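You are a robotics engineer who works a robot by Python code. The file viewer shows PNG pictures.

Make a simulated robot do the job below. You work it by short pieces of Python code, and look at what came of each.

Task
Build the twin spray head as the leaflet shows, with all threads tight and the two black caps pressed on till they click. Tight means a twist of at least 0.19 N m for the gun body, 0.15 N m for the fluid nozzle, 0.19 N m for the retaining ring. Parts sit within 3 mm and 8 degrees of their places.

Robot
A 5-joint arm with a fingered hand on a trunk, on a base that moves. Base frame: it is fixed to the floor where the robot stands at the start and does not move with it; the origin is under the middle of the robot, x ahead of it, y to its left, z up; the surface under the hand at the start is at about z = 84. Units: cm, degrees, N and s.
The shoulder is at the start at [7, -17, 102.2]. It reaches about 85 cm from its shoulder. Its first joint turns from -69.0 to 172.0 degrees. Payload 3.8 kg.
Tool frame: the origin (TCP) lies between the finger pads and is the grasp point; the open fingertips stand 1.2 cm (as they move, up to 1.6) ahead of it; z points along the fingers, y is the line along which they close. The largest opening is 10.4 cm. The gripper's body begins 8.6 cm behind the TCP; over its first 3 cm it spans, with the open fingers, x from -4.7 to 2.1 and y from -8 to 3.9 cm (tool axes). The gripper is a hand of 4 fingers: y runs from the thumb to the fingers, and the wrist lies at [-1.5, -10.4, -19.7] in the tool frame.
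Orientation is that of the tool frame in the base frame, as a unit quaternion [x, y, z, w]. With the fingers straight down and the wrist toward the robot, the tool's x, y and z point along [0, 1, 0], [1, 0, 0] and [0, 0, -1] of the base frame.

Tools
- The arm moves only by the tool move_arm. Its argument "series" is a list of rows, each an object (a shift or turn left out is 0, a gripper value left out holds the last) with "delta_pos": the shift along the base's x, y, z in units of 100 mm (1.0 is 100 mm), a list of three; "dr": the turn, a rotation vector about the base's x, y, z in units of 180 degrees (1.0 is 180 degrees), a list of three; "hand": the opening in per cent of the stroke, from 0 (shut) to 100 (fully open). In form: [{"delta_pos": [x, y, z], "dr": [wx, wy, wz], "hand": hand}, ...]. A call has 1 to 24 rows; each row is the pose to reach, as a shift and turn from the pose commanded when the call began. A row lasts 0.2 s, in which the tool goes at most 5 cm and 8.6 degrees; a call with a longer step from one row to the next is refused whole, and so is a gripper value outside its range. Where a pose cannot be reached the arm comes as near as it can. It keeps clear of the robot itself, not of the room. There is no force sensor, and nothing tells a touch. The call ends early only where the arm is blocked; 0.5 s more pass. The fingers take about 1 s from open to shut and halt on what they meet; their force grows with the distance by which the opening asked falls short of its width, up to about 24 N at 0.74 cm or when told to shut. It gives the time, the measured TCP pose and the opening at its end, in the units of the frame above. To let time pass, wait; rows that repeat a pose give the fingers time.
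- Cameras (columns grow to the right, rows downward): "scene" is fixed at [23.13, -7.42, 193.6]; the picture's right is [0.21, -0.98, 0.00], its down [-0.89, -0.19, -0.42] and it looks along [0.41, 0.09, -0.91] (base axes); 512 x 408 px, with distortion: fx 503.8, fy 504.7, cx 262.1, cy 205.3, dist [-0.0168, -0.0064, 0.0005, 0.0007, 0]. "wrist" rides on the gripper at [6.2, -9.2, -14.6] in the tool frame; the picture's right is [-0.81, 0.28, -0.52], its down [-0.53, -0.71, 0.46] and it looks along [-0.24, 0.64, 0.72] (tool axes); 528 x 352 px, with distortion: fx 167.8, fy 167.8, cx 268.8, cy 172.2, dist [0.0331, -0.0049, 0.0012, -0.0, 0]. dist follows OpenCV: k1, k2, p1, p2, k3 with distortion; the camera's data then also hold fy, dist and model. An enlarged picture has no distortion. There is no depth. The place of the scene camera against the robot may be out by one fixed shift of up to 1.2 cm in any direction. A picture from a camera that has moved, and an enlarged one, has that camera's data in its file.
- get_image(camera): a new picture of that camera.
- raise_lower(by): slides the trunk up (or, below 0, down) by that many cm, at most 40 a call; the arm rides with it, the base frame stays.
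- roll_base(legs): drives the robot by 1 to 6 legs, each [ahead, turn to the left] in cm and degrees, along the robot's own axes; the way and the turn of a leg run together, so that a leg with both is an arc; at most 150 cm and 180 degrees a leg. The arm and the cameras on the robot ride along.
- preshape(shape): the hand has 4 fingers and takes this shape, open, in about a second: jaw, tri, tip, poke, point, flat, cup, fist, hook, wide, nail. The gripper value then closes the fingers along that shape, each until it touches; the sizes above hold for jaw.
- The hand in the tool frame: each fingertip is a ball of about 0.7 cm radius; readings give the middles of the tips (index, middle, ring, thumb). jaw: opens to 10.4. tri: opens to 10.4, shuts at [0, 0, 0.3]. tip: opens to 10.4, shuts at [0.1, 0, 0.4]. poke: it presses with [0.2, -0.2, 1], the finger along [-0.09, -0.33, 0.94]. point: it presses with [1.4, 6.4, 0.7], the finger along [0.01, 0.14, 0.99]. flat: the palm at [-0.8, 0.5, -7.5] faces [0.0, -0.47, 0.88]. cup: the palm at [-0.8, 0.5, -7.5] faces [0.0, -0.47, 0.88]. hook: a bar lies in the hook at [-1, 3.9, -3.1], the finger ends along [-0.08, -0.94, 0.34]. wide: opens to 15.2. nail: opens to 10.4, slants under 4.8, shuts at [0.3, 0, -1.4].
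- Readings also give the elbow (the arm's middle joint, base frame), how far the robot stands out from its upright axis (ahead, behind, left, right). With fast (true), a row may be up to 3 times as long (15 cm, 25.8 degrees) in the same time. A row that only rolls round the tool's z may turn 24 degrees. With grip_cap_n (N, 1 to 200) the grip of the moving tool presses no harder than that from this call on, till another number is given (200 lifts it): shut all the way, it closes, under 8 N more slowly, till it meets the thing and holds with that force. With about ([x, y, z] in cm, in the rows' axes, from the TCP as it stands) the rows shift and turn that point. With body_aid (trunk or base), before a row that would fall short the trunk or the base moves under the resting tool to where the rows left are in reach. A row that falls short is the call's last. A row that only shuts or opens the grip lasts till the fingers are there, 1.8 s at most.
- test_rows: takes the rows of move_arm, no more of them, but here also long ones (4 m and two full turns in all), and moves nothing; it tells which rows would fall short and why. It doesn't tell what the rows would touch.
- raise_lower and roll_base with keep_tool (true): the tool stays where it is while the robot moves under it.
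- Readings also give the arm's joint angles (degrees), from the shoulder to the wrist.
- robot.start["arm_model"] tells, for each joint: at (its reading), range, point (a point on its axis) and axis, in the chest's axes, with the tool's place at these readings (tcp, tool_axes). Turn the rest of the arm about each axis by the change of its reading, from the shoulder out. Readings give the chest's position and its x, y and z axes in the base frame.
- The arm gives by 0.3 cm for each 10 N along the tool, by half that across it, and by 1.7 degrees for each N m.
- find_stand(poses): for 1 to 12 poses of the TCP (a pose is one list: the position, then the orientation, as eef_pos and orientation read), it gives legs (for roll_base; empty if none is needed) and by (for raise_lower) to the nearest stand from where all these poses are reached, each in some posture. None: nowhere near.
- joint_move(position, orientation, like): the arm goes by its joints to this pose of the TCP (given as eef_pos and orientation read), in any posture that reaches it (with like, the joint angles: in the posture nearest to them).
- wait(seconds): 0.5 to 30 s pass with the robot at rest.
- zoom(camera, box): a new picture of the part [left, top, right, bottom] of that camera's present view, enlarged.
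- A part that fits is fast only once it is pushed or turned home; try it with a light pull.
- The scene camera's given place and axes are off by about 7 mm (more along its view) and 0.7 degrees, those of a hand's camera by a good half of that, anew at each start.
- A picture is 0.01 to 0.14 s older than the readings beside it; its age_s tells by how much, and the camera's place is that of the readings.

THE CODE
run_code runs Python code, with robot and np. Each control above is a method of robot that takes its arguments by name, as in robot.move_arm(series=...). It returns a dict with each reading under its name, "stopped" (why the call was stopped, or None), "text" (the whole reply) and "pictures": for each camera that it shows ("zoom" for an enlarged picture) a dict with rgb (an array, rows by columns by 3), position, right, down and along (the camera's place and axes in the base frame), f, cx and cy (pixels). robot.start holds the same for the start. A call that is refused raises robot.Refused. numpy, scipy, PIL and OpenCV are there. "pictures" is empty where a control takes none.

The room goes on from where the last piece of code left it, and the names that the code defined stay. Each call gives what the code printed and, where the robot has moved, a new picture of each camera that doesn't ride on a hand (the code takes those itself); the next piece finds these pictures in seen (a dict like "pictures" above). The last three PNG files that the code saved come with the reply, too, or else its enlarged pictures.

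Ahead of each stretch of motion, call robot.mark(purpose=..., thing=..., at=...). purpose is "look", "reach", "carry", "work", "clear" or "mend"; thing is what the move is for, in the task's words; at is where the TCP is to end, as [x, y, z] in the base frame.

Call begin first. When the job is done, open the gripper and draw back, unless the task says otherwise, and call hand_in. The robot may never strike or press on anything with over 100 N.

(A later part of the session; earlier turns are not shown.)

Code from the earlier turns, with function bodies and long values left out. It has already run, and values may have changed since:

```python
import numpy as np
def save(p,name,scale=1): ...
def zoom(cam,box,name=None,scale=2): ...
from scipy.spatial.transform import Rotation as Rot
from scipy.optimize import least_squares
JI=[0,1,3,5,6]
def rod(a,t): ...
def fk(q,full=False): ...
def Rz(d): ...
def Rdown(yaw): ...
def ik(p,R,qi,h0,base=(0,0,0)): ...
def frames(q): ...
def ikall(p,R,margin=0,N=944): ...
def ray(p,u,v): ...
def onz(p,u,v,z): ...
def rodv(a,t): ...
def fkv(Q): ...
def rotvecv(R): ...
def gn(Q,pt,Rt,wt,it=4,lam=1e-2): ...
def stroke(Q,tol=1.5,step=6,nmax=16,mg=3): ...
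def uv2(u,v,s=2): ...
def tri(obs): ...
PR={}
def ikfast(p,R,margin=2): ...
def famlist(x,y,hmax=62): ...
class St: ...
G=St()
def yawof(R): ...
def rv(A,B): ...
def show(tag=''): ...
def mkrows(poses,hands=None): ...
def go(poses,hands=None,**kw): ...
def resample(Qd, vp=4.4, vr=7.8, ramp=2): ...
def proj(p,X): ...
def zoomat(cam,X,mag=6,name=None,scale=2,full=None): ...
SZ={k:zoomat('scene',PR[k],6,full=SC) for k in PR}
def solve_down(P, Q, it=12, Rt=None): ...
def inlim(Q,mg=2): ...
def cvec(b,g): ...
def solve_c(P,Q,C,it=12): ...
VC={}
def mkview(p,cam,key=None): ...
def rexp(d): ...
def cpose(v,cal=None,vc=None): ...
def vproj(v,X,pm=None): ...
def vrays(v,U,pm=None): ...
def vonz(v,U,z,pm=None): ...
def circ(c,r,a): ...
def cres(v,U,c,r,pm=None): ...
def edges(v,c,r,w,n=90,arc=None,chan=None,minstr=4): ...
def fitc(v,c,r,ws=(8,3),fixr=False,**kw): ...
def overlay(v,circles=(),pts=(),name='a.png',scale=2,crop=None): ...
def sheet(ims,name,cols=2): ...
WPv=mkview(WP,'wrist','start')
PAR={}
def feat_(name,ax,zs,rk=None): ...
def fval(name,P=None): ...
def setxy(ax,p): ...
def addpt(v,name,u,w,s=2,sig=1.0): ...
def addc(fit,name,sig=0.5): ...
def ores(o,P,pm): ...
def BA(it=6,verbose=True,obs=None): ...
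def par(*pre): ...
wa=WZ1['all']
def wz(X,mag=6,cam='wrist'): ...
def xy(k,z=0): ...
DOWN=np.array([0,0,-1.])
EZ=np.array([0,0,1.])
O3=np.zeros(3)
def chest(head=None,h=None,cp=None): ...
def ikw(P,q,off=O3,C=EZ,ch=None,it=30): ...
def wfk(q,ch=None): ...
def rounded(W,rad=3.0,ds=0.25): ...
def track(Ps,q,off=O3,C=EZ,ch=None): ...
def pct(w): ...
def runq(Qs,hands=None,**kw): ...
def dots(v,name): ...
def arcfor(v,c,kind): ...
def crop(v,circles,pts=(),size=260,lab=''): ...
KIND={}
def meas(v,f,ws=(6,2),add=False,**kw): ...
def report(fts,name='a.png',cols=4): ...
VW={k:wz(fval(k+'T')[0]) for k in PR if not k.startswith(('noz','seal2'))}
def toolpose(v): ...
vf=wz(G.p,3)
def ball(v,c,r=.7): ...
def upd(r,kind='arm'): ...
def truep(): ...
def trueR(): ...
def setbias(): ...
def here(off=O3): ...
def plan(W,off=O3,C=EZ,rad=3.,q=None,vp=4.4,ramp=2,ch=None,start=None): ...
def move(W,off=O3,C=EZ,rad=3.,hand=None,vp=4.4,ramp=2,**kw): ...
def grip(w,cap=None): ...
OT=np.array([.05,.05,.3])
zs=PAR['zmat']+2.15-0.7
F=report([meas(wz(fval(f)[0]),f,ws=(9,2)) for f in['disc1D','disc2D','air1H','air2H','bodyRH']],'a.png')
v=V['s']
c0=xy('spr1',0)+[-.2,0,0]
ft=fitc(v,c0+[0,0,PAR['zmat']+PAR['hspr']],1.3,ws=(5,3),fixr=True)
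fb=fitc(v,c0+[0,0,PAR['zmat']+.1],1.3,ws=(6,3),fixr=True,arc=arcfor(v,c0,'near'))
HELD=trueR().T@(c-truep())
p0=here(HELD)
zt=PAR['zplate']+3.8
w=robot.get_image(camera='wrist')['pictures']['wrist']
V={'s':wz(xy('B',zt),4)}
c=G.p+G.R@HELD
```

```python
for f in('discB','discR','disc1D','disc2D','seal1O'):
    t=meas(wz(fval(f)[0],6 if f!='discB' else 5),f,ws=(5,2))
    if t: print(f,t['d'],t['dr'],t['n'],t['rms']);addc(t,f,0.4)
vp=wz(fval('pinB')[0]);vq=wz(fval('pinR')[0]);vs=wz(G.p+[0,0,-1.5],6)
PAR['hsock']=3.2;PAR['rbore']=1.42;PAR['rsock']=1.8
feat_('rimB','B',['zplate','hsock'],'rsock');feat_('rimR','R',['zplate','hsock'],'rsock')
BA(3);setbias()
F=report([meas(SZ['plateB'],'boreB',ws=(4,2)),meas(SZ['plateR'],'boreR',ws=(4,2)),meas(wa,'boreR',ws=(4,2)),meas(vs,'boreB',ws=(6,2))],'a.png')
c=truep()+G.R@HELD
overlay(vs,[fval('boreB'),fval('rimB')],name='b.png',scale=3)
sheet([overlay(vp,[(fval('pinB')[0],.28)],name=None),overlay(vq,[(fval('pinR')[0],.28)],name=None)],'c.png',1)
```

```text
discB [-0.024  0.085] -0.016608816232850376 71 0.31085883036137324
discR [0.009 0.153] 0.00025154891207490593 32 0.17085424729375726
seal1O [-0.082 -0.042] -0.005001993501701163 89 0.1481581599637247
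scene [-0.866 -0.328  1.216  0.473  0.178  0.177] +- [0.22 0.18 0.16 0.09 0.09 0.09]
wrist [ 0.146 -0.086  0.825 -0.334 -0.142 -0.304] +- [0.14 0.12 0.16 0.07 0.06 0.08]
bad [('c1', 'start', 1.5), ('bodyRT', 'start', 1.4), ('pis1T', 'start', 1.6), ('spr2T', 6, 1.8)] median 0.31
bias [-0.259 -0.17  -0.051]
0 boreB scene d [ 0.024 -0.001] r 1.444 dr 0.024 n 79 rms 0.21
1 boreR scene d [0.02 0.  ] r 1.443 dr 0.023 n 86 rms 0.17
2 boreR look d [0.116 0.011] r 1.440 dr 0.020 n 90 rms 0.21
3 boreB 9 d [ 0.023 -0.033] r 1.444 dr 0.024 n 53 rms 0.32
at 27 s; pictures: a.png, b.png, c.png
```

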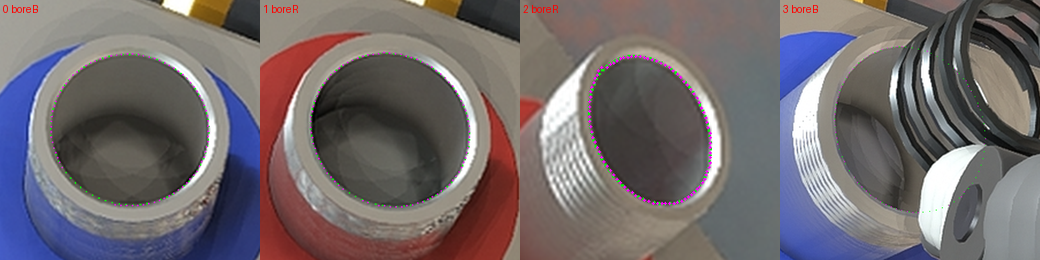

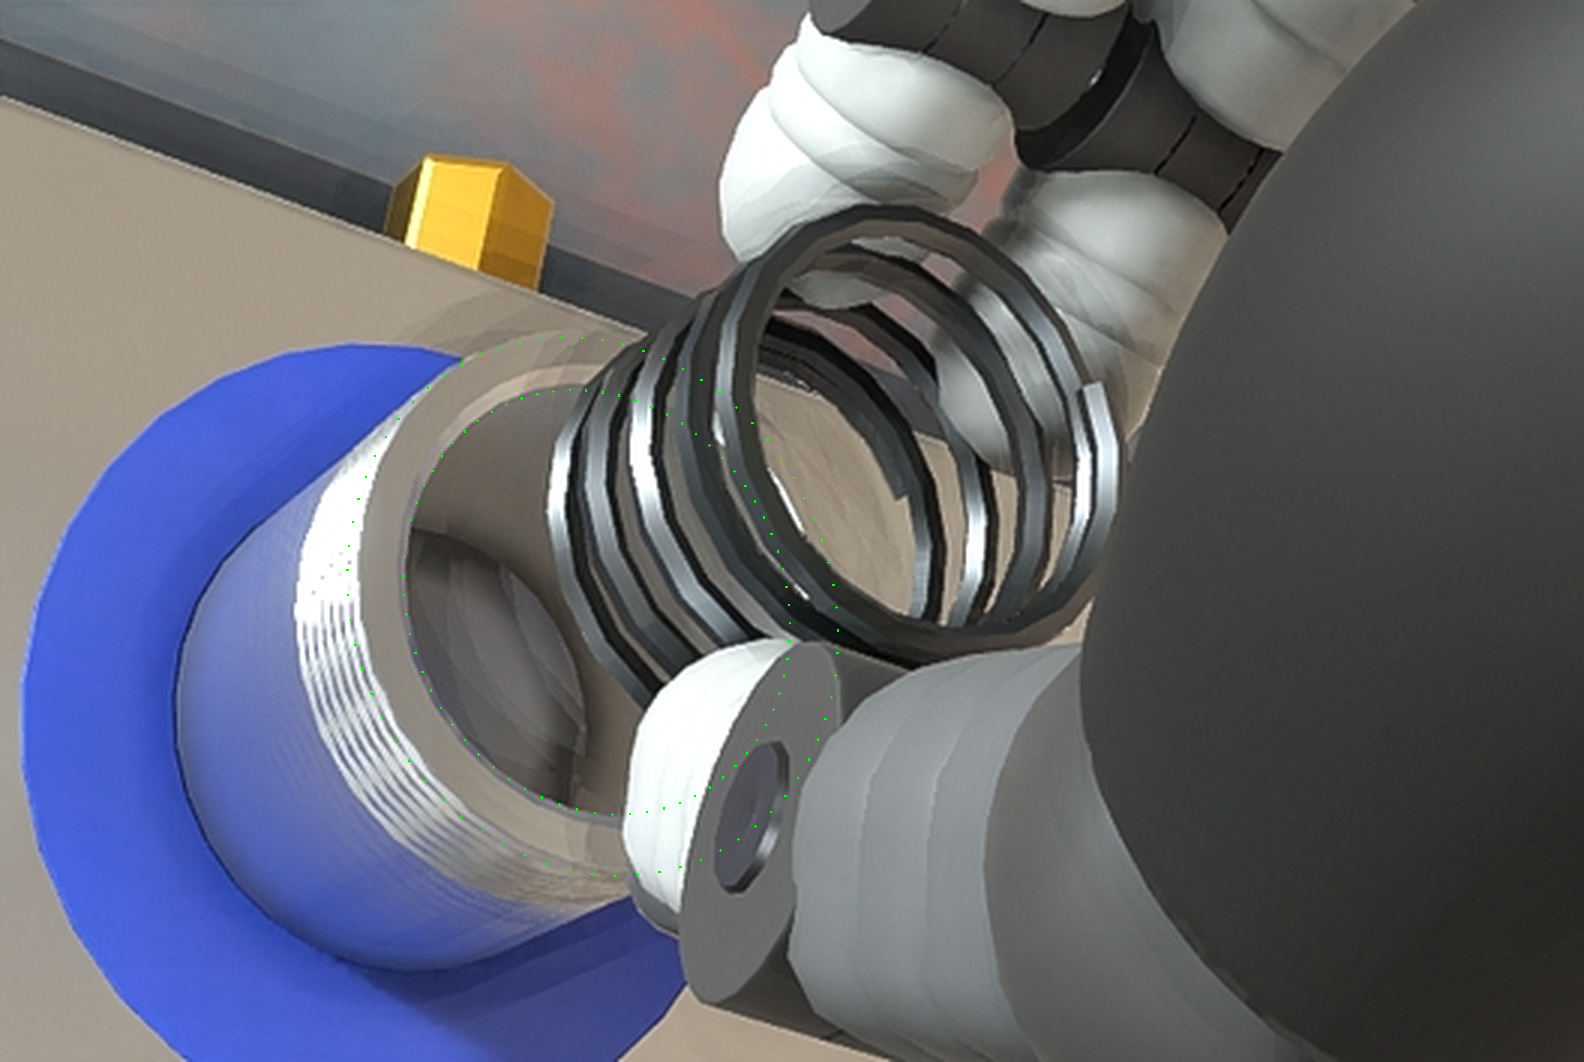

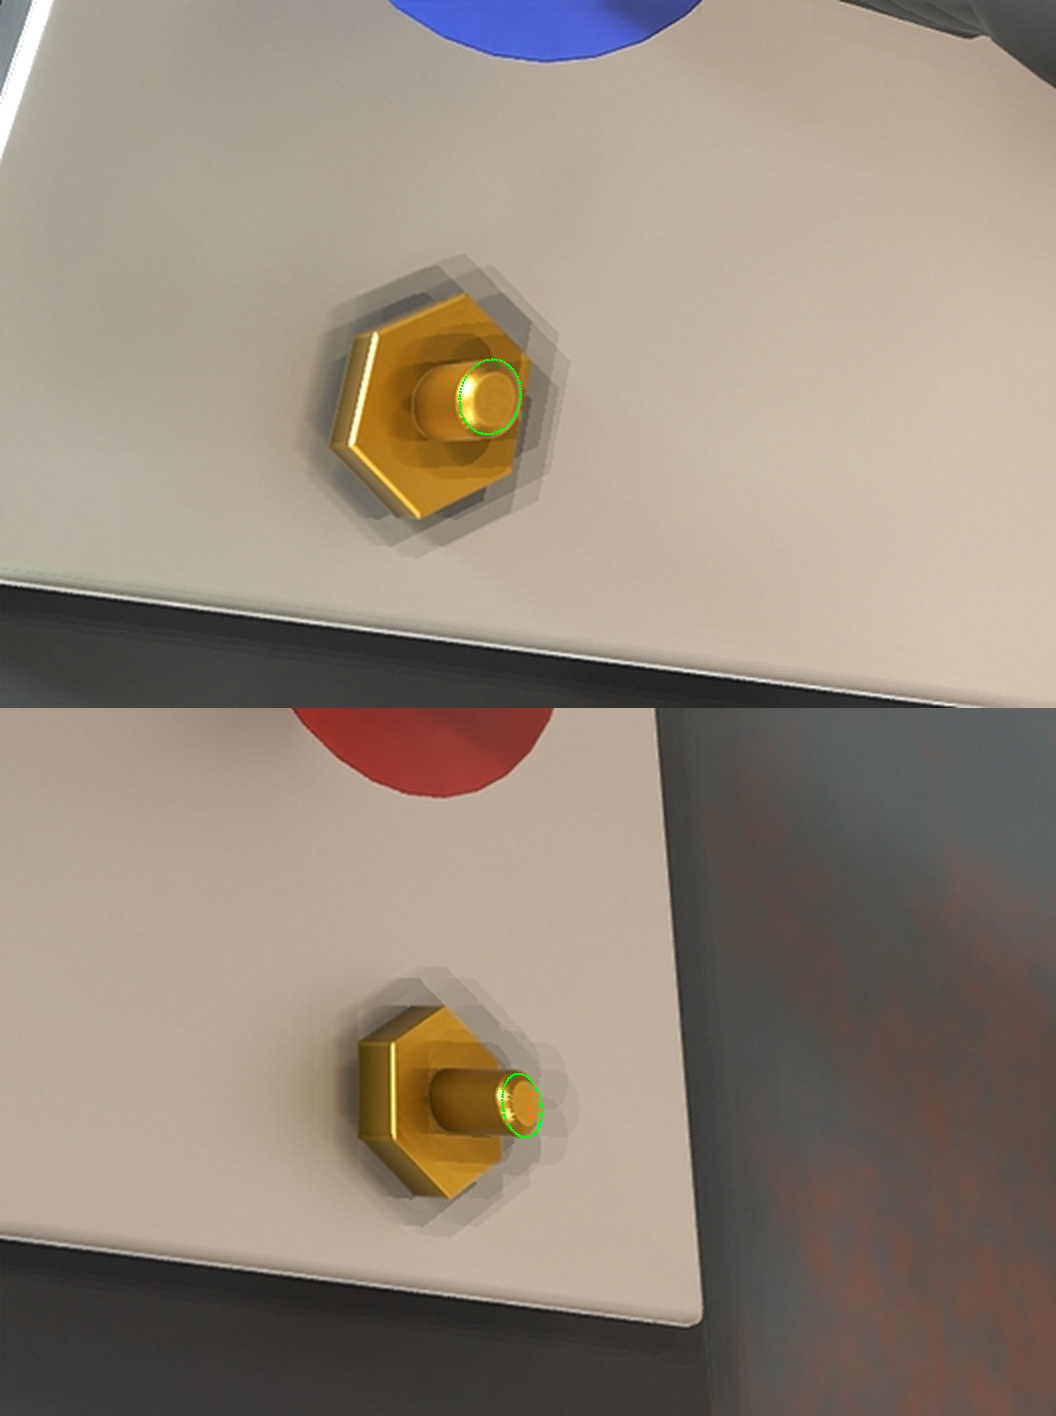

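```python
PAR['rbore']=1.444
for t in F: addc(t,t['f'],0.5)
addpt(vp,'pinBT' if 0 else 'pinB',494,399);addpt(vq,'pinR',526,1104-708)
BA(3);par('z','hs','B','R','pin','hpin');setbias()
def mfit(v,pts,z,r,s=3,fixr=True,c0=None):
    E=np.array([uv2(u,w,s) for u,w in pts]);X=vonz(v,E,z)
    c0=X.mean(0)[:2] if c0 is None else c0[:2]
    x=least_squares(lambda x:np.r_[cres(v,E,np.r_[x[:2],z],x[2]),(x[2]-r)*(1e4 if fixr else 0)],np.r_[c0,r]).x
    c=np.r_[x[:2],z];return dict(v=v,c=c,r=x[2],E=E,n=len(E),rms=float(np.sqrt(np.mean(cres(v,E,c,x[2])**2))))
def intool(c): return trueR().T@(c-truep())
zb=(truep()+G.R@HELD)[2]
fb=mfit(vs,[(548,510),(555,445),(580,395),(556,580),(590,650),(640,708),(945,550),(915,450),(860,375),(940,600)],zb+.1,1.28,fixr=False)
ft=mfit(vs,[(890,204),(830,210),(790,232),(950,220),(1020,270),(1075,345),(1120,480),(1108,550),(1070,610),(1000,648),(735,305),(715,410),(745,530),(800,600)],zb+2.1,1.28,fixr=False)
for t in(fb,ft): print(intool(t['c']),t['r'],t['rms'])
overlay(vs,[(t['c'],t['r']) for t in(fb,ft)],[fb['E'],ft['E']],'a.png')
```

```text
scene [-0.841 -0.338  1.217  0.47   0.159  0.175] +- [0.2  0.17 0.16 0.08 0.08 0.09]
wrist [ 0.15  -0.092  0.813 -0.329 -0.158 -0.303] +- [0.13 0.12 0.15 0.07 0.06 0.08]
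bad [('c1', 'start', 1.5), ('bodyRT', 'start', 1.4), ('pis1T', 'start', 1.6), ('spr2T', 6, 1.8)] median 0.31
B.x=59.538(0.11) B.y=-5.935(0.15) R.x=57.495(0.11) R.y=-16.727(0.16) hpin=1.781(0.02) hseal=0.450(0.10) hsock=3.276(0.02) hspr=2.154(0.12) pinB.x=53.642(0.11) pinB.y=-4.818(0.15) pinR.x=51.591(0.11) pinR.y=-15.596(0.15) zblack=85.265(0.24) zmat=84.907(0.22) zplate=87.555(0.19) ztable=83.000(0.00)
bias [-0.259 -0.166 -0.055]
[ 0.24  -0.025  1.263] 1.3584394385982903 0.6322067019850162
[ 0.278 -0.059 -0.737] 1.300438662850347 1.3916943092846543
at 27 s; pictures: a.png
```

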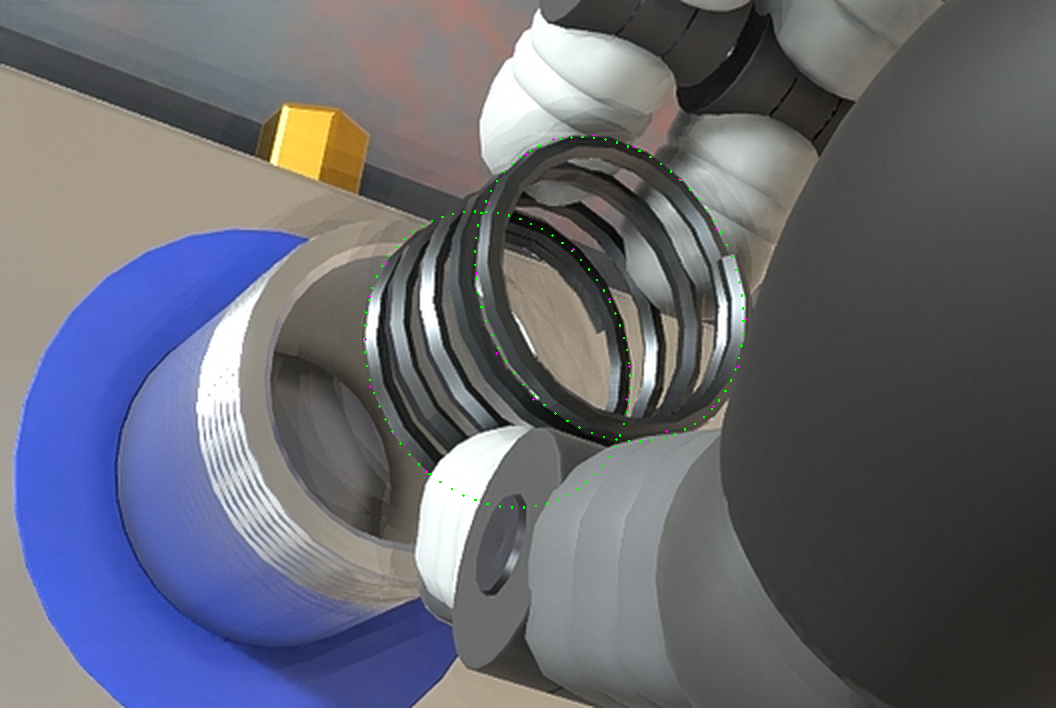

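```python
HELD=np.array([.24,-.02,1.36]);zt=fval('boreB')[0][2]
move([xy('B',zt+0.8),xy('B',zt-0.25)],HELD,rad=.5,vp=1.2);show()
def fix(feats,ws=(5,2),minn=45,verbose=True):
    out=[]
    for f in feats:
        c,r=fval(f)
        v=wz(c,6 if r<2 else 5);t=meas(v,f,ws=ws)
        good=t is not None and (t['n']>=minn or (KIND.get(f)=='dots')) and t['rms']<0.42 and abs(t['dr'])<0.04 and np.linalg.norm(t['d'])<0.35
        if verbose and t: print(' ',f,t['d'].round(2),round(t['dr'],3),t['n'],round(t['rms'],2),'ok' if good else 'NO')
        if good: addc(t,f,0.4);out.append(t)
    if out: BA(2,False)
    setbias();return out
fix(['discB','boreB','seal1O','disc1D'],minn=30)
c=truep()+trueR()@HELD;print('foot-rim',c-fval('boreB')[0])
vs=wz(G.p+[0,0,-1.5],6);overlay(vs,[fval('boreB'),(c+[0,0,2.1],1.3),(c,1.3)],name='a.png')
```

```text
t=28.2 p=[59.62 -6.12 92.14] yaw=-21.2 z=[ 0.001 -0.002 -1.   ] open=2.1 q=[  7.1  21.7  89.1 -65.8  37.6] chest=[  1.198  16.68  142.348] head=13.20 | meas-fk [-0.105 -0.13   0.072] [-0.12  0.03 -0.01] | meas-cmd [-0.109 -0.12   0.144] [-0.09 -0.06 -0.03]
  discB [0.   0.12] 0.005 63 0.32 ok
  boreB [ 0.01 -0.06] 0.024 40 0.47 NO
  seal1O [0.01 0.17] 0.0 42 0.09 ok
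bias [-0.098 -0.207  0.106]
foot-rim [ 0.11  -0.095 -0.123]
at 28 s; pictures: scene, a.png
```

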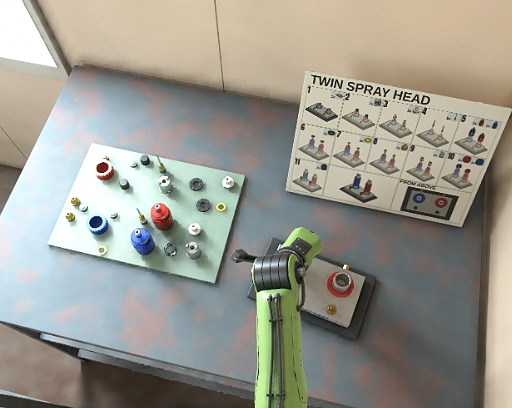

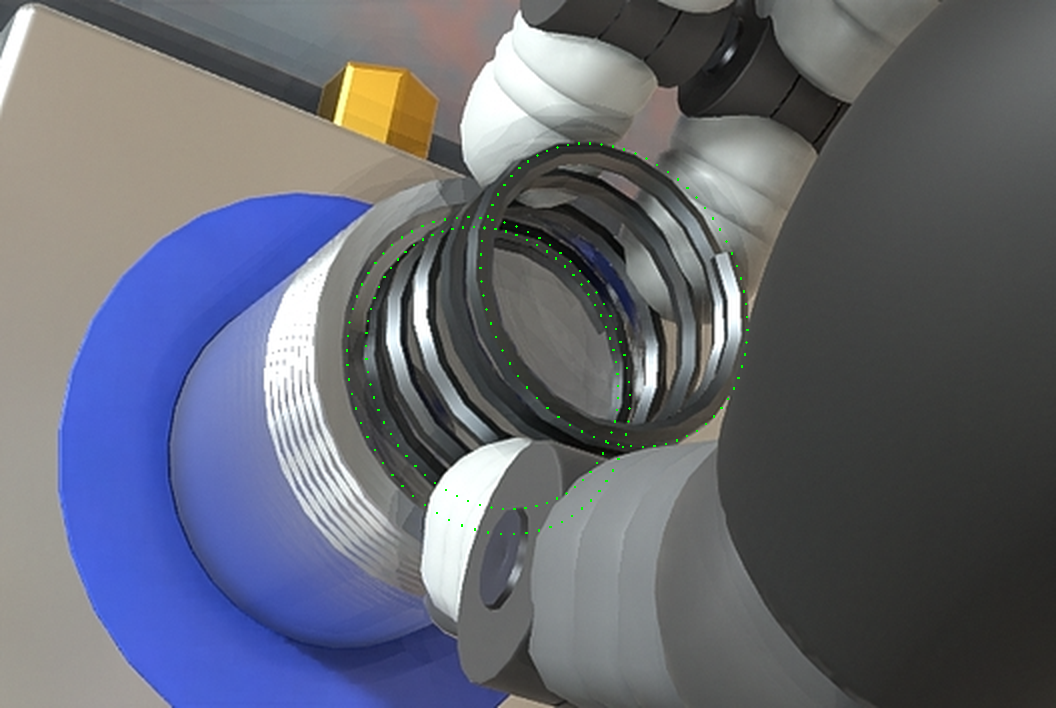

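```python
def nudge(d,off=O3,C=EZ,n=2,hand=None,**kw):
    P0=G.cmd[0]+G.cmd[1]@off;Qs=track([P0+np.array(d)*(i+1)/n for i in range(n)],G.qc,off,C)
    return runq(Qs,None if hand is None else [hand]*n,**kw)
nudge([-.11,.095,-.08],HELD);show()
fix(['discB','seal1O'],minn=30)
c=truep()+trueR()@HELD;print('foot-rim',c-fval('boreB')[0],G.st['fingertips'])
vs=wz(G.p+[0,0,-1.5],6);overlay(vs,[fval('boreB'),(c+[0,0,2.1],1.3),(c,1.3)],name='a.png')
```

```text
t=28.8 p=[59.5  -6.08 91.88] yaw=-21.2 z=[ 0.002  0.001 -1.   ] open=2.13 q=[  7.1  21.7  89.  -65.7  37.6] chest=[  1.197  16.679 142.35 ] head=13.20 | meas-fk [-0.228 -0.073 -0.144] [ 0.04 -0.   -0.01] | meas-cmd [-0.12  -0.175 -0.036] [ 0.06 -0.09 -0.26]
  discB [ 0.04 -0.03] -0.002 59 0.28 ok
  seal1O [ 0.06 -0.04] -0.002 89 0.12 ok
bias [-0.149 -0.15  -0.036]
foot-rim [-0.04   0.089 -0.343] [[0.88, 1.86, 0.34], [-0.8, 1.51, 0.33], [-2.55, -0.41, -6.65], [0.01, -1.83, 0.35]]
at 29 s; pictures: scene, a.png
```

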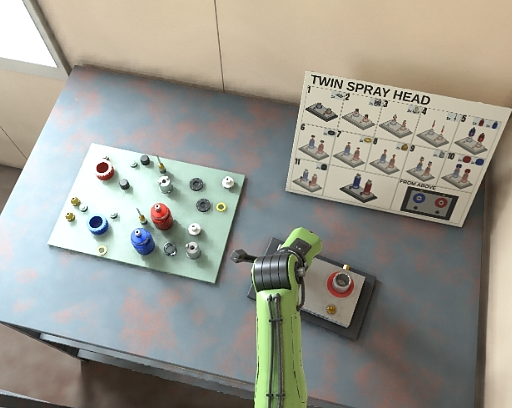

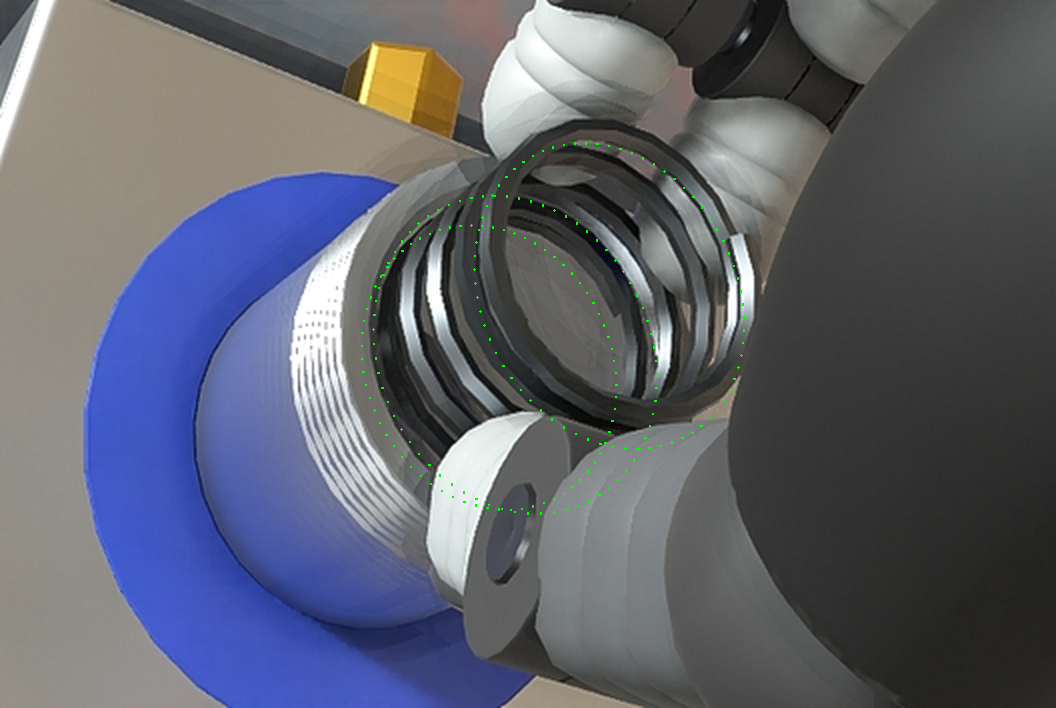

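```python
for i in range(3):
    r=robot.get_image(camera='wrist');w=r['pictures']['wrist']
    print({k:r[k] for k in r if k not in('pictures','text')},w['position'],w['along'],w['age_s'])
print(G.p,vs['position'])
for v in (WPv,wa,VW['disc1'],G.vheld,vp,vs):
    k=v['key'];l=robot.start if k=='start' else G.log[2 if k=='look' else k-1]
    R=Rot.from_quat(l['orientation']).as_matrix();print(k,R.T@(v['position']-l['eef_pos']),(R.T@v['M']).T.ravel())
```

```text
{'stopped': None, 'taken': ''} [ 53.3    3.09 106.64] [ 0.513 -0.459 -0.725] 0.031
{'stopped': None, 'taken': ''} [ 53.3    3.09 106.64] [ 0.513 -0.459 -0.725] 0.031
{'stopped': None, 'taken': ''} [ 53.3    3.09 106.64] [ 0.513 -0.459 -0.725] 0.031
[59.5  -6.08 91.88] [ 53.3    3.09 106.64]
start [  6.089  -9.339 -14.812] [-0.812  0.275 -0.515 -0.531 -0.714  0.456 -0.243  0.644  0.726]
look [  6.188  -9.222 -14.62 ] [-0.81   0.275 -0.517 -0.533 -0.712  0.457 -0.243  0.646  0.724]
6 [  6.221  -9.231 -14.666] [-0.81   0.279 -0.516 -0.535 -0.712  0.455 -0.24   0.644  0.726]
8 [  6.229  -9.226 -14.766] [-0.81   0.277 -0.517 -0.534 -0.713  0.454 -0.243  0.644  0.726]
9 [  6.296  -9.313 -14.6  ] [-0.81   0.274 -0.519 -0.534 -0.711  0.458 -0.243  0.648  0.722]
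11 [  6.333  -9.079 -14.76 ] [-0.811  0.276 -0.517 -0.532 -0.714  0.455 -0.244  0.644  0.726]
at 29 s; pictures: none, as the robot has not moved
```

```python
Ms=[]
for v in (WPv,wa,VW['disc1'],G.vheld,vp,vs):
    k=v['key'];l=robot.start if k=='start' else G.log[2 if k=='look' else k-1];Ms.append(Rot.from_quat(l['orientation']).as_matrix().T@v['M'])
MT=Rot.from_matrix(np.array(Ms)).mean().as_matrix();MP=np.array([6.22,-9.23,-14.64])
def vtool(v):
    d=VC.get(v['key'],np.zeros(6));R=v['M']@MT.T;return v['position']-R@MP+d[:3],rexp(d[3:])@R
def curview():
    if getattr(G,'fullkey',None)!=(len(G.log),'wrist'):
        G.full=robot.get_image(camera='wrist')['pictures']['wrist'];G.fullkey=(len(G.log),'wrist')
    return mkview(G.full,'wrist')
def truep(): return vtool(curview())[0]
def trueR(): return vtool(curview())[1]
def setbias():
    G.bias=truep()-G.cmd[0];print('bias',G.bias,'rot',rv(trueR(),G.cmd[1]).round(2),'vc',VC.get(len(G.log),np.zeros(6)).round(2))
print({k:v.round(2) for k,v in VC.items()})
p9,R9=vtool(vp)
for t in(fb,ft): print(R9.T@(t['c']-p9))
setbias()
HELD=R9.T@(fb['c']-[0,0,.1]-p9)
c=truep()+trueR()@HELD;print('foot-rim',c-fval('boreB')[0])
overlay(vs,[fval('boreB'),(c+[0,0,2.1],1.3),(c,1.3)],name='a.png')
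```

```text
{'look': array([-0.04,  0.01,  0.  , -0.  ,  0.01,  0.02]), 'start': array([ 0.03, -0.02, -0.04, -0.  , -0.01,  0.02]), 5: array([ 0.01, -0.01, -0.01, -0.  ,  0.  ,  0.01]), 6: array([ 0.06,  0.05,  0.02, -0.  , -0.  , -0.05]), 7: array([-0.03,  0.  , -0.02,  0.01,  0.  ,  0.  ]), 8: array([-0.03,  0.01, -0.02,  0.02,  0.  ,  0.  ]), 9: array([-0.  ,  0.03,  0.1 ,  0.  ,  0.  ,  0.01]), 10: array([ 0.02, -0.1 , -0.04, -0.01, -0.  , -0.04]), 11: array([-0.03,  0.02, -0.  , -0.01,  0.02,  0.03])}
[0.152 0.003 1.273]
[ 0.188 -0.023 -0.728]
bias [-0.    -0.106  0.074] rot [ 0.07  0.   -0.31] vc [-0.03  0.02 -0.   -0.01  0.02  0.03]
foot-rim [ 0.097  0.044 -0.246]
at 29 s; pictures: a.png
```

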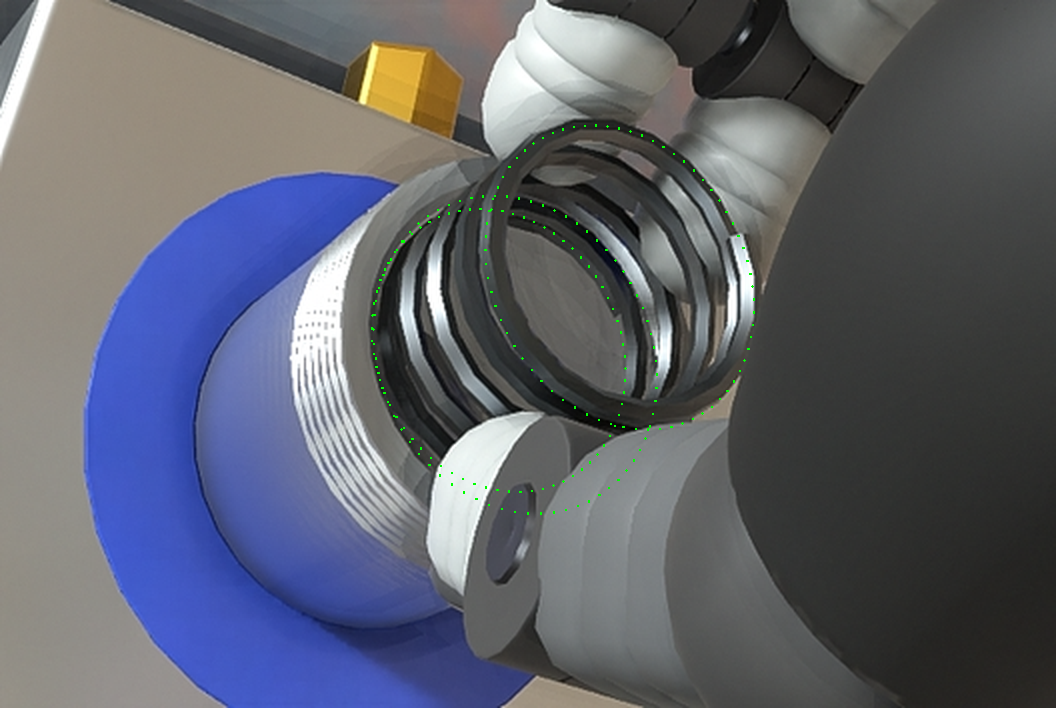

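```python
vclosed=mkview(zoom('wrist',[225,100,400,270]),'wrist')
robot.mark(purpose='clear',thing='first spring',at=list(G.p+[0,0,4]))
grip(pct(4.0))
vo=mkview(zoom('wrist',[225,100,400,270]),'wrist')
def onx(v,u,w,x,s=2):
    p,R=vtool(v);o,D=vrays(v,uv2(u,w,s));o=R.T@(o-p);d=R.T@D[0];return o+d*(x-o[0])/d[0]
for x in(1.5,1.8): print('DIP',onx(vf,532,133,x),'PIP',onx(vf,608,35,x))
for x in(.8,1.0): print('thumb IP',onx(vf,452,555,x))
overlay(vclosed,name='a.png');overlay(vo,name='b.png')
vs=wz(xy('B',90),6);overlay(vs,[fval('boreB')],name='c.png')
```

```text
opening 4.07 [[0.88, 2.72, 0.42], [-0.91, 2.61, 0.29], [-2.51, -0.73, -5.61], [-0.08, -2.73, 0.28]]
DIP [ 1.5    4.18  -0.546] PIP [ 1.5    5.383 -2.557]
DIP [ 1.8    3.32  -1.467] PIP [ 1.8    4.442 -3.342]
thumb IP [ 0.8   -4.02  -1.839]
thumb IP [ 1.    -4.197 -2.319]
at 30 s; pictures: scene, a.png, b.png, c.png
```

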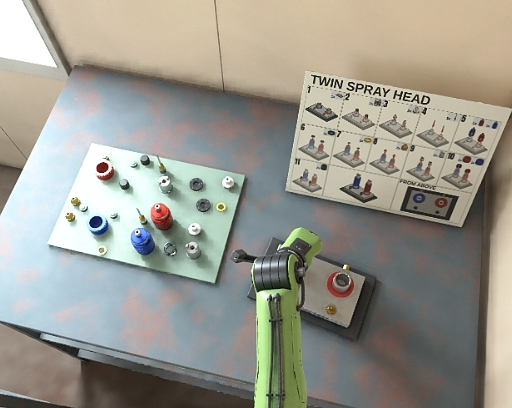

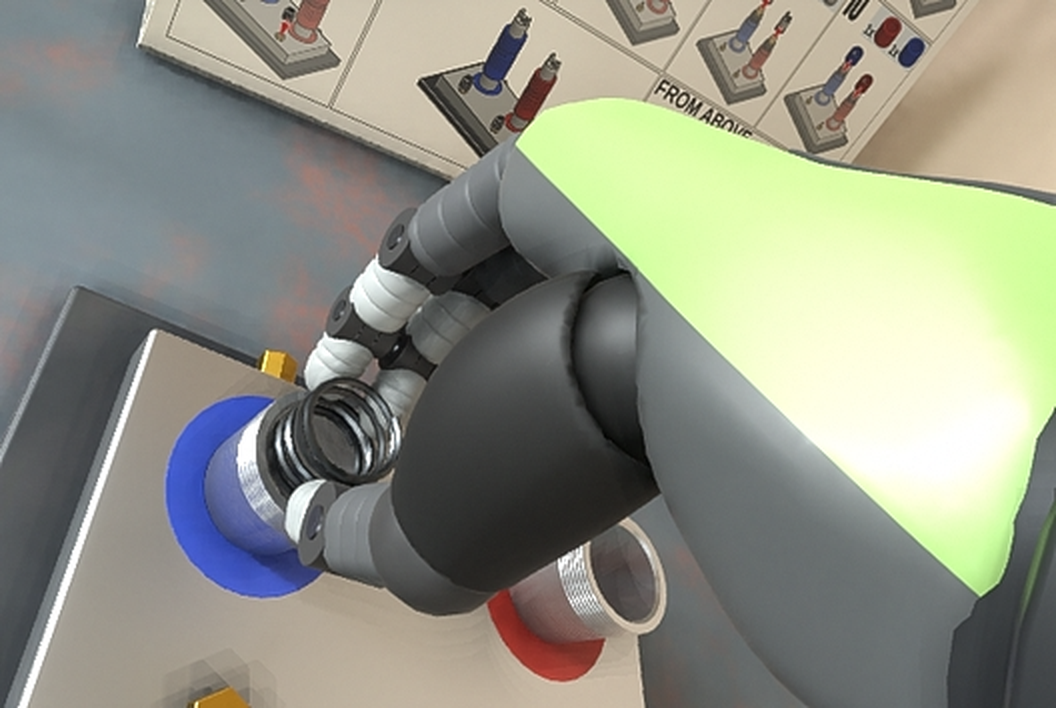

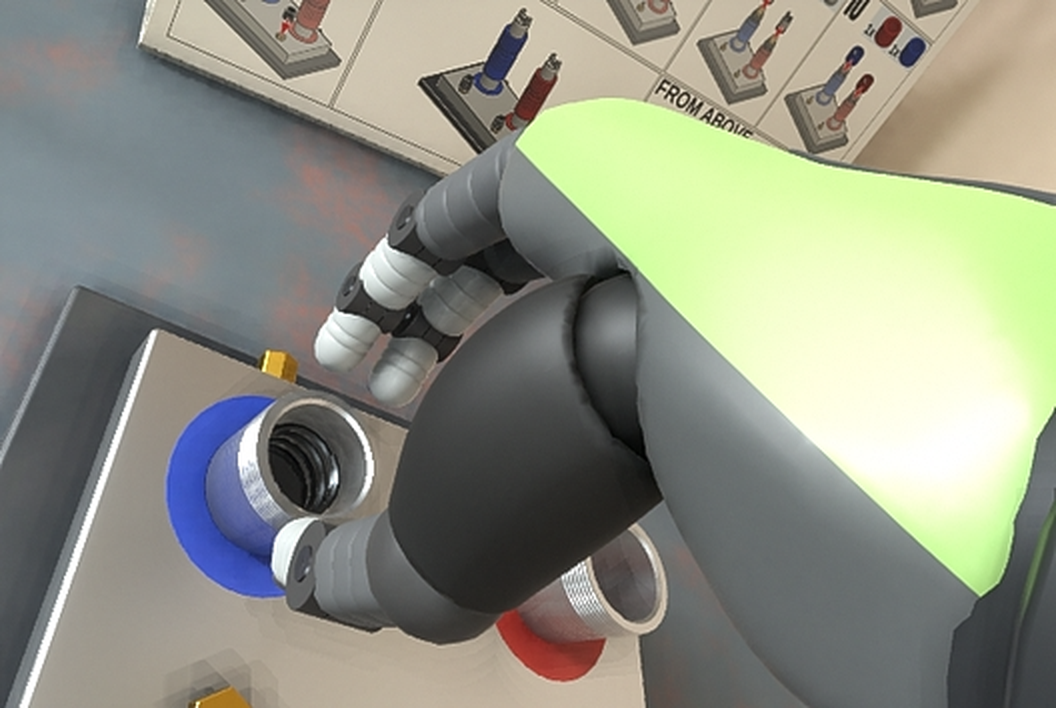

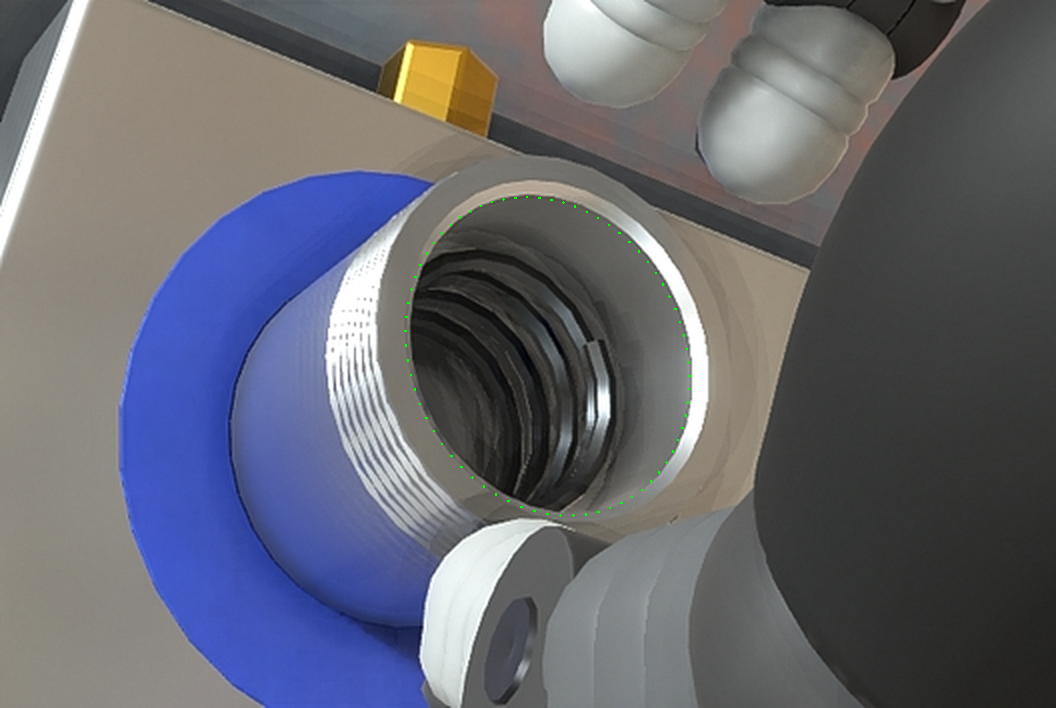

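```python
fix(['discB','boreB','seal1O'],minn=40)
def hand_spheres(w,shape='tri'):
    t=w/2+.75
    ch=[[((.9,t,.35),.72),((.95,t+.6-.06*t+.1,-1.1),.82),((1.1,2.55+.55*t,-3.4),.97),((1.3,2.8,-7.7),1.2)],
        [((0,-t,.3),.75),((0,-(1.9+.7*t),-1.9),.95),((.2,-(3.2+.37*t),-5.3),1.3),((.4,-3.5,-9.5),1.9)]]
    cur=lambda x:[((x,2.7,-7.5),1.1),((x,1.2,-3.4),.95),((x+.1,-.6,-3.8),.85),((x+.2,-.7,-5.5),.75)]
    if shape=='tri': ch+=[[((-.85,t,.35),.72),((-.85,t+.9,-1.1),.82),((-.9,3.05+.6*t,-3.5),.97),((-.9,3,-8),1.2)],cur(-2.8)]
    else:
        ch[0]=[((.2,t,.35),.72),((.4,t+.6-.06*t+.1,-1.1),.82),((.8,2.55+.55*t,-3.4),.97),((1.3,2.8,-7.7),1.2)];ch+=[cur(-2.8),cur(-1)]
    for x in(-3.2,-1.1,1.): ch.append([((x,2.5,-8.5),1.5),((x,-2,-11),1.7),((x*.6-.6,-6.5,-14.5),2.5)])
    ch+=[[((6.6,-10,-15.6),2.6),((1,-10.4,-19),1.5)],[((-1.5,-7,-15.2),3.5),((-1.5,-10.4,-19.7),4.8)]]
    S=[]
    for c in ch:
        for (a,ra),(b,rb) in zip(c[:-1],c[1:]):
            for s in np.linspace(0,1,6): S.append(np.r_[np.array(a)*(1-s)+np.array(b)*s,ra*(1-s)+rb*s])
    return np.array(S)
SHP={'spr':[(1.3,2.2)],'pis':[(1.38,1.2),(.62,2.8)],'ndl':[(.85,1.6),(.62,3.7),(.22,7.9)],'bod':[(2.35,5.5),(1.9,7.0),(.62,8.5)],'dis':[(1.65,.7)],'sea':[(1.08,.45)],'noz':[(1.15,1.3),(.6,2.35)],
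     'air':[(1.75,.4),(1.45,3.3),(1.35,4.2)],'rin':[(2.4,2.4)],'cap':[(1.15,1.85)],'peg':[(1.,1.05)]}
ONMAT=set(PR)-{'spr1'}
def obstacles(skip=(),on=None):
    return [(k,PAR[k+'.x'],PAR[k+'.y'],r,PAR['zmat']+h) for k in (ONMAT if on is None else on) if k not in skip for r,h in SHP[k[:3]]]
def clear(p,R,w,obs,shape='tri',ups=(0,)):
    S=hand_spheres(w,shape);X=p+S[:,:3]@R.T;O=np.array([o[1:] for o in obs]);best=(9,'')
    for u in ups:
        dr=np.linalg.norm(X[:,None,:2]-O[None,:,:2],axis=2)-O[:,2];dz=X[:,2:]+u-O[:,3]
        d=np.where((dr>0)&(dz>0),np.hypot(dr,dz),np.maximum(dr,dz))-S[:,3:];i=np.unravel_index(d.argmin(),d.shape)
        if d[i]<best[0]: best=(float(d[i]),obs[i[1]][0])
    return best
order=[('spr2',1.8,3.6,'tri'),('pis1',2.5,2.4,'tri'),('pis2',2.5,2.4,'tri'),('ndl2',3.2,2.2,'tip'),('ndl1',3.2,2.2,'tip'),('ndl1',5.5,1.6,'tip'),('bodyB',4.3,5.8,'tri'),('bodyR',4.3,5.8,'tri'),('disc1',1,4.3,'tip'),('disc2',1,4.3,'tip'),('seal1',1,3.2,'tip'),('seal2',1,3.2,'tip'),
 ('noz1',1.2,3.3,'tri'),('noz2',1.2,3.3,'tri'),('air1',2.6,4,'tri'),('air2',2.6,4,'tri'),('ringB',1.7,5.9,'tri'),('ringR',1.7,5.9,'tri'),('cap1',1.4,3.3,'tri'),('cap2',1.4,3.3,'tri')]
on=set(ONMAT);yaws=np.arange(-75,91,15);print('           A    r  ',' '.join('%5d'%y for y in yaws))
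for k,h,w,sh in order:
    on.discard(k);p=xy(k,PAR['zmat']+h);d=p[:2]-G.cp[:2]
    print('%-7s %4d %4d  '%(k,np.degrees(np.arctan2(d[1],d[0])),np.linalg.norm(d)),' '.join('%5.1f'%clear(p,Rdown(y),w,obstacles(on=on),sh,(0,1,2,3,5))[0] for y in yaws))
```

```text
discB [ 0.03 -0.03] 0.003 50 0.22 ok
  boreB [ 0.03 -0.04] -0.0 82 0.13 ok
  seal1O [ 0.05 -0.03] 0.0 89 0.11 ok
bias [ 0.003 -0.096  0.054] rot [ 0.09  0.   -0.31] vc [-0.02  0.02 -0.01 -0.    0.01  0.03]
           A    r     -75   -60   -45   -30   -15     0    15    30    45    60    75    90
spr2       5   57    -1.0  -0.8   0.1   0.5   0.4   0.3   0.1  -0.3  -0.4  -1.0  -1.3  -1.3
pis1       0   62     1.1   1.6   1.7   1.3   0.5  -0.1  -0.2   0.1   0.8   0.8   0.8   0.3
pis2      -2   76     3.5   3.6   3.6   3.2   3.0   2.9   3.1   3.3   3.7   3.6   3.4   3.5
ndl2       9   77     1.5   1.7   2.0   1.7   1.0   0.3  -0.1  -0.2   0.0   0.6   1.3   1.8
ndl1      11   64    -1.4  -0.8  -0.3  -0.9  -1.3  -1.2  -0.9  -0.8  -0.6  -0.2  -1.0  -1.5
ndl1      11   64    -0.5  -0.1   0.3   0.5   0.1   0.2   0.2   0.3   0.7   0.3  -0.3  -0.8
bodyB     11   58     1.6   0.6  -0.1  -0.3  -0.7  -0.5   0.3   1.4   1.3   1.4   1.7   1.8
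bodyR      7   64     4.9   4.9   4.6   3.7   3.0   2.7   2.5   2.4   3.0   3.9   4.6   4.9
disc1      0   69    -0.2   0.4   1.1   1.9   1.7   1.0   0.6   0.5   0.8   0.7   0.1  -0.4
disc2      2   74     0.8   0.9   1.6   2.5   3.6   4.5   4.7   4.0   3.3   2.3   1.3   0.8
seal1     -2   70     7.9   7.9   7.1   6.5   6.2   6.4   6.9   7.6   8.5   8.2   8.1   8.5
seal2     20   57     3.1   3.1   2.3   1.5   0.7   0.2  -0.1   0.1   0.6   1.3   1.3   1.2
noz1      25   71    -0.8  -0.2   0.4   0.4  -0.2  -0.6  -0.4  -0.3  -0.9  -0.9  -0.9  -0.7
noz2      26   67    -0.3  -0.7  -0.6  -0.6  -0.7  -0.5   0.2   0.8   1.5   0.9   0.4   0.3
air1       0   57     9.0   9.0   9.0   9.0   9.0   9.0   9.0   9.0   9.0   9.0   9.0   9.0
air2       8   73     4.7   5.0   5.7   6.3   5.6   4.9   4.3   4.1   4.1   3.8   3.9   4.4
ringB     21   63     0.1  -0.4  -0.4  -0.4  -0.4   0.1   1.0   0.8   0.6   0.6   0.6   1.3
ringR     19   78     1.4   1.5   1.4   0.6  -0.3  -0.4  -0.4  -0.4  -0.4   0.3   0.7   1.3
cap1      16   73     3.3   2.6   2.1   1.7   1.6   1.6   1.4   1.7   2.2   2.8   3.4   3.6
cap2      12   80    -0.7  -0.7  -0.7  -0.1   0.5   1.1   1.7   1.4   0.7   0.1  -0.6  -0.7
at 30 s; pictures: 171_zoom.png, 172_zoom.png, 173_zoom.png
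```

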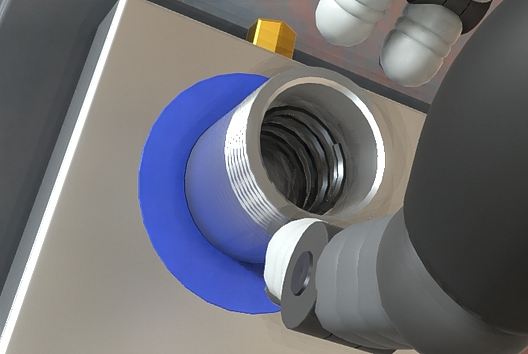

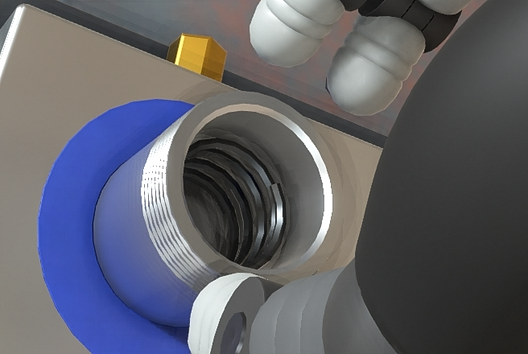

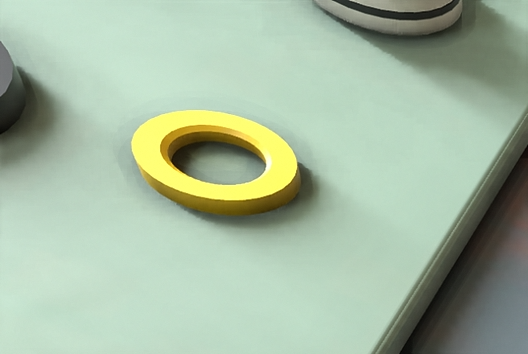

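```python
def natseed(P,ch):
    cp,cR=ch;Pl=cR.T@(np.array(P)-cp);az=np.degrees(np.arctan2(Pl[1],Pl[0]));r=np.hypot(*Pl[:2])
    return np.array([10+1.2*(r-60),np.clip(-(az+15)*1.0,-20,35),90-2*(r-60),-65,np.clip(-(az+15)*2.2,-40,100)])
def iknat(P,off,C,ch):
    q,e=ikw(P,natseed(P,ch),off,C,ch,25)
    return q if e<0.01 and inlim(q,2) and q[2]>14 and q[1]<62 else None
def search(k,hg,w,shape,heads,hs,bs,gs,off=OT,also=(),top=8,ups=(0,1,2,3,5),extra=()):
    P=xy(k,PAR['zmat']+hg);obs=obstacles(skip=(k,))+list(extra);out=[]
    for H in heads:
      for h in hs:
        ch=chest(H,h)
        for b in bs:
            for g in gs:
                C=cvec(b,g);q=iknat(P,off,C,ch)
                if q is None or iknat(P+[0,0,9],off,C,ch) is None: continue
                p,R=wfk(q,ch);cl=clear(p,R,w,obs,shape,ups)
                ok=[iknat(A,off,C,ch) is not None for A in also]
                out.append((round(cl[0],2),cl[1],round(H,1),round(h,1),b,g,round(yawof(R)),ok,q.round(0)))
    out.sort(key=lambda o:-min(o[0],0.9)+0.012*(abs(o[4])*2+abs(o[5])))
    for o in out[:top]: print(*o)
    return out
search('spr2',1.5,3.6,'tri',[G.head],[G.cp[2]],(-10,-5,0,5,10),(-25,-20,-15,-10,-5,0,5,10),also=[xy('R',92),xy('R',97)],top=14);
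print();search('pis1',2.3,2.4,'tri',[G.head],[G.cp[2]],(-10,-5,0,5,10),(-25,-20,-15,-10,-5,0,5,10),also=[xy('B',92),xy('B',97)],top=8);
```

```text
0.7 air1 13.2 142.4 -10 0 21 [True, True] [  9.  -7.  76. -39. -10.]
0.45 bodyR 13.2 142.4 -5 0 22 [True, True] [ 12.  -7.  75. -45. -10.]
0.62 bodyR 13.2 142.4 -10 5 26 [True, True] [  9.  -8.  76. -39. -17.]
0.36 air1 13.2 142.4 -5 -5 16 [True, True] [ 11.  -7.  75. -45.  -2.]
0.24 bodyR 13.2 142.4 0 -5 16 [True, True] [ 14.  -6.  73. -51.  -2.]
0.05 bodyR 13.2 142.4 0 0 24 [True, True] [ 15.  -7.  73. -51. -11.]
0.29 air1 13.2 142.4 -10 -5 16 [True, True] [  9.  -7.  76. -38.  -2.]
0.11 bodyR 13.2 142.4 -5 5 28 [True, True] [ 12.  -7.  75. -45. -18.]
-0.08 air1 13.2 142.4 0 -10 9 [True, True] [ 13.  -6.  74. -49.   7.]
0.13 bodyB 13.2 142.4 -10 10 31 [True, True] [  9.  -8.  76. -38. -24.]
-0.07 bodyR 13.2 142.4 5 -5 16 [True, True] [ 18.  -6.  70. -56.  -2.]
-0.03 bodyB 13.2 142.4 -5 10 34 [True, True] [ 11.  -8.  75. -44. -26.]
-0.06 air1 13.2 142.4 5 -10 8 [True, True] [ 16.  -6.  71. -55.   8.]
-0.11 air1 13.2 142.4 -5 -10 10 [True, True] [ 11.  -6.  75. -44.   6.]

0.59 air1 13.2 142.4 10 10 38 [True, True] [ 30.  -3.  55. -56. -26.]
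0.5 air1 13.2 142.4 10 5 28 [True, True] [ 31.  -2.  53. -57. -15.]
0.41 air1 13.2 142.4 10 0 17 [True, True] [ 31.  -2.  53. -57.  -3.]
0.37 air1 13.2 142.4 10 -5 6 [True, True] [ 30.  -1.  55. -57.   9.]
0.36 air1 13.2 142.4 10 -10 -4 [True, True] [ 28.  -1.  57. -56.  20.]
0.23 air1 13.2 142.4 5 10 34 [True, True] [ 26.  -3.  59. -52. -23.]
0.09 air1 13.2 142.4 5 0 16 [True, True] [ 27.  -2.  59. -53.  -3.]
0.15 air1 13.2 142.4 5 5 25 [True, True] [ 27.  -2.  59. -53. -13.]
at 30 s; pictures: none, as the robot has not moved
```

```python
def plan(W,off=O3,C=None,rad=3.,vp=4.4,ramp=2,cspan=(0.15,0.8)):
    C0=G.cmd[1].T@DOWN;C=C0 if C is None else C
    Ps=rounded([here(off)]+list(W),rad)-G.bias
    s=np.clip((np.linspace(0,1,len(Ps))-cspan[0])/(cspan[1]-cspan[0]),0,1)[:,None];s=s*s*(3-2*s)
    Cs=C0*(1-s)+C*s;Cs/=np.linalg.norm(Cs,axis=1)[:,None]
    G.dense=track(Ps,G.qc,off,Cs)
    return resample(G.dense,vp=vp,ramp=ramp)
def pathclear(w,shape='tri',skip=(),extra=()):
    obs=obstacles(skip)+list(extra);return min(clear(*wfk(q),w,obs,shape) for q in G.dense[::2])
def move(W,off=O3,C=None,rad=3.,hand=None,vp=4.4,ramp=2,cspan=(0.15,0.8),chk=None,**kw):
    Qs=plan(W,off,C,rad,vp,ramp,cspan)
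    if chk:
        c=pathclear(*chk);print('path clearance',c)
        if c[0]<0.15: raise RuntimeError('too close')
    hs=None if hand is None else (hand if np.ndim(hand) else [hand]*len(Qs))
    if hs is not None and len(hs)<len(Qs): hs=list(hs)+[hs[-1]]*(len(Qs)-len(hs))
    return runq(Qs,hs,**kw)
def nudge(d,off=O3,C=None,n=2,hand=None,**kw):
    C=G.cmd[1].T@DOWN if C is None else C
    P0=G.cmd[0]+G.cmd[1]@off;Qs=track([P0+np.array(d)*(i+1)/n for i in range(n)],G.qc,off,C)
    return runq(Qs,None if hand is None else [hand]*n,**kw)
OT=np.array([.1,.02,.35]);Cg=cvec(-6,0);Pg=xy('spr2',PAR['zmat']+1.55)
robot.mark(purpose='reach',thing='second spring',at=list(Pg))
p0=here(OT)
move([p0+[0,0,4.5],Pg+[0,0,9.5],Pg+[0,0,4]],OT,Cg,rad=[3,4],hand=[pct(4),pct(4),pct(3.3)],chk=(3.3,'tri'));show()
fix(['disc1D','seal1O','air2H','bodyRH','air1H'],minn=60)
vs=wz(xy('spr2',86),5);overlay(vs,[(fval('spr2T')[0],1.3),(xy('spr2',PAR['zmat']+.1),1.3)],name='a.png')
save(G.full,'b.png',2)
```

```text
path clearance (1.674265505852213, 'bodyB')
 t=32.9 p=[58.06 21.63 90.77] yaw=22.9 z=[ 0.096  0.04  -0.995] open=3.56 q=[ 10.6  -7.7  84.2 -52.5 -11.2] chest=[  1.196  16.681 142.353] head=13.20 | meas-fk [-0.071 -0.113  0.005] [ 0.   -0.01  0.01] | meas-cmd [-0.214 -0.059 -0.011] [-0.06  0.03  0.19]
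  air2H [-0.16  0.03] -0.021 47 0.22 NO
  bodyRH [-0.15  0.02] -0.003 61 0.16 ok
bias [-0.256  0.049 -0.032] rot [-0.03  0.08  0.12] vc [ 0.03 -0.02  0.04 -0.   -0.01 -0.  ]
at 33 s; pictures: scene, a.png, b.png
```

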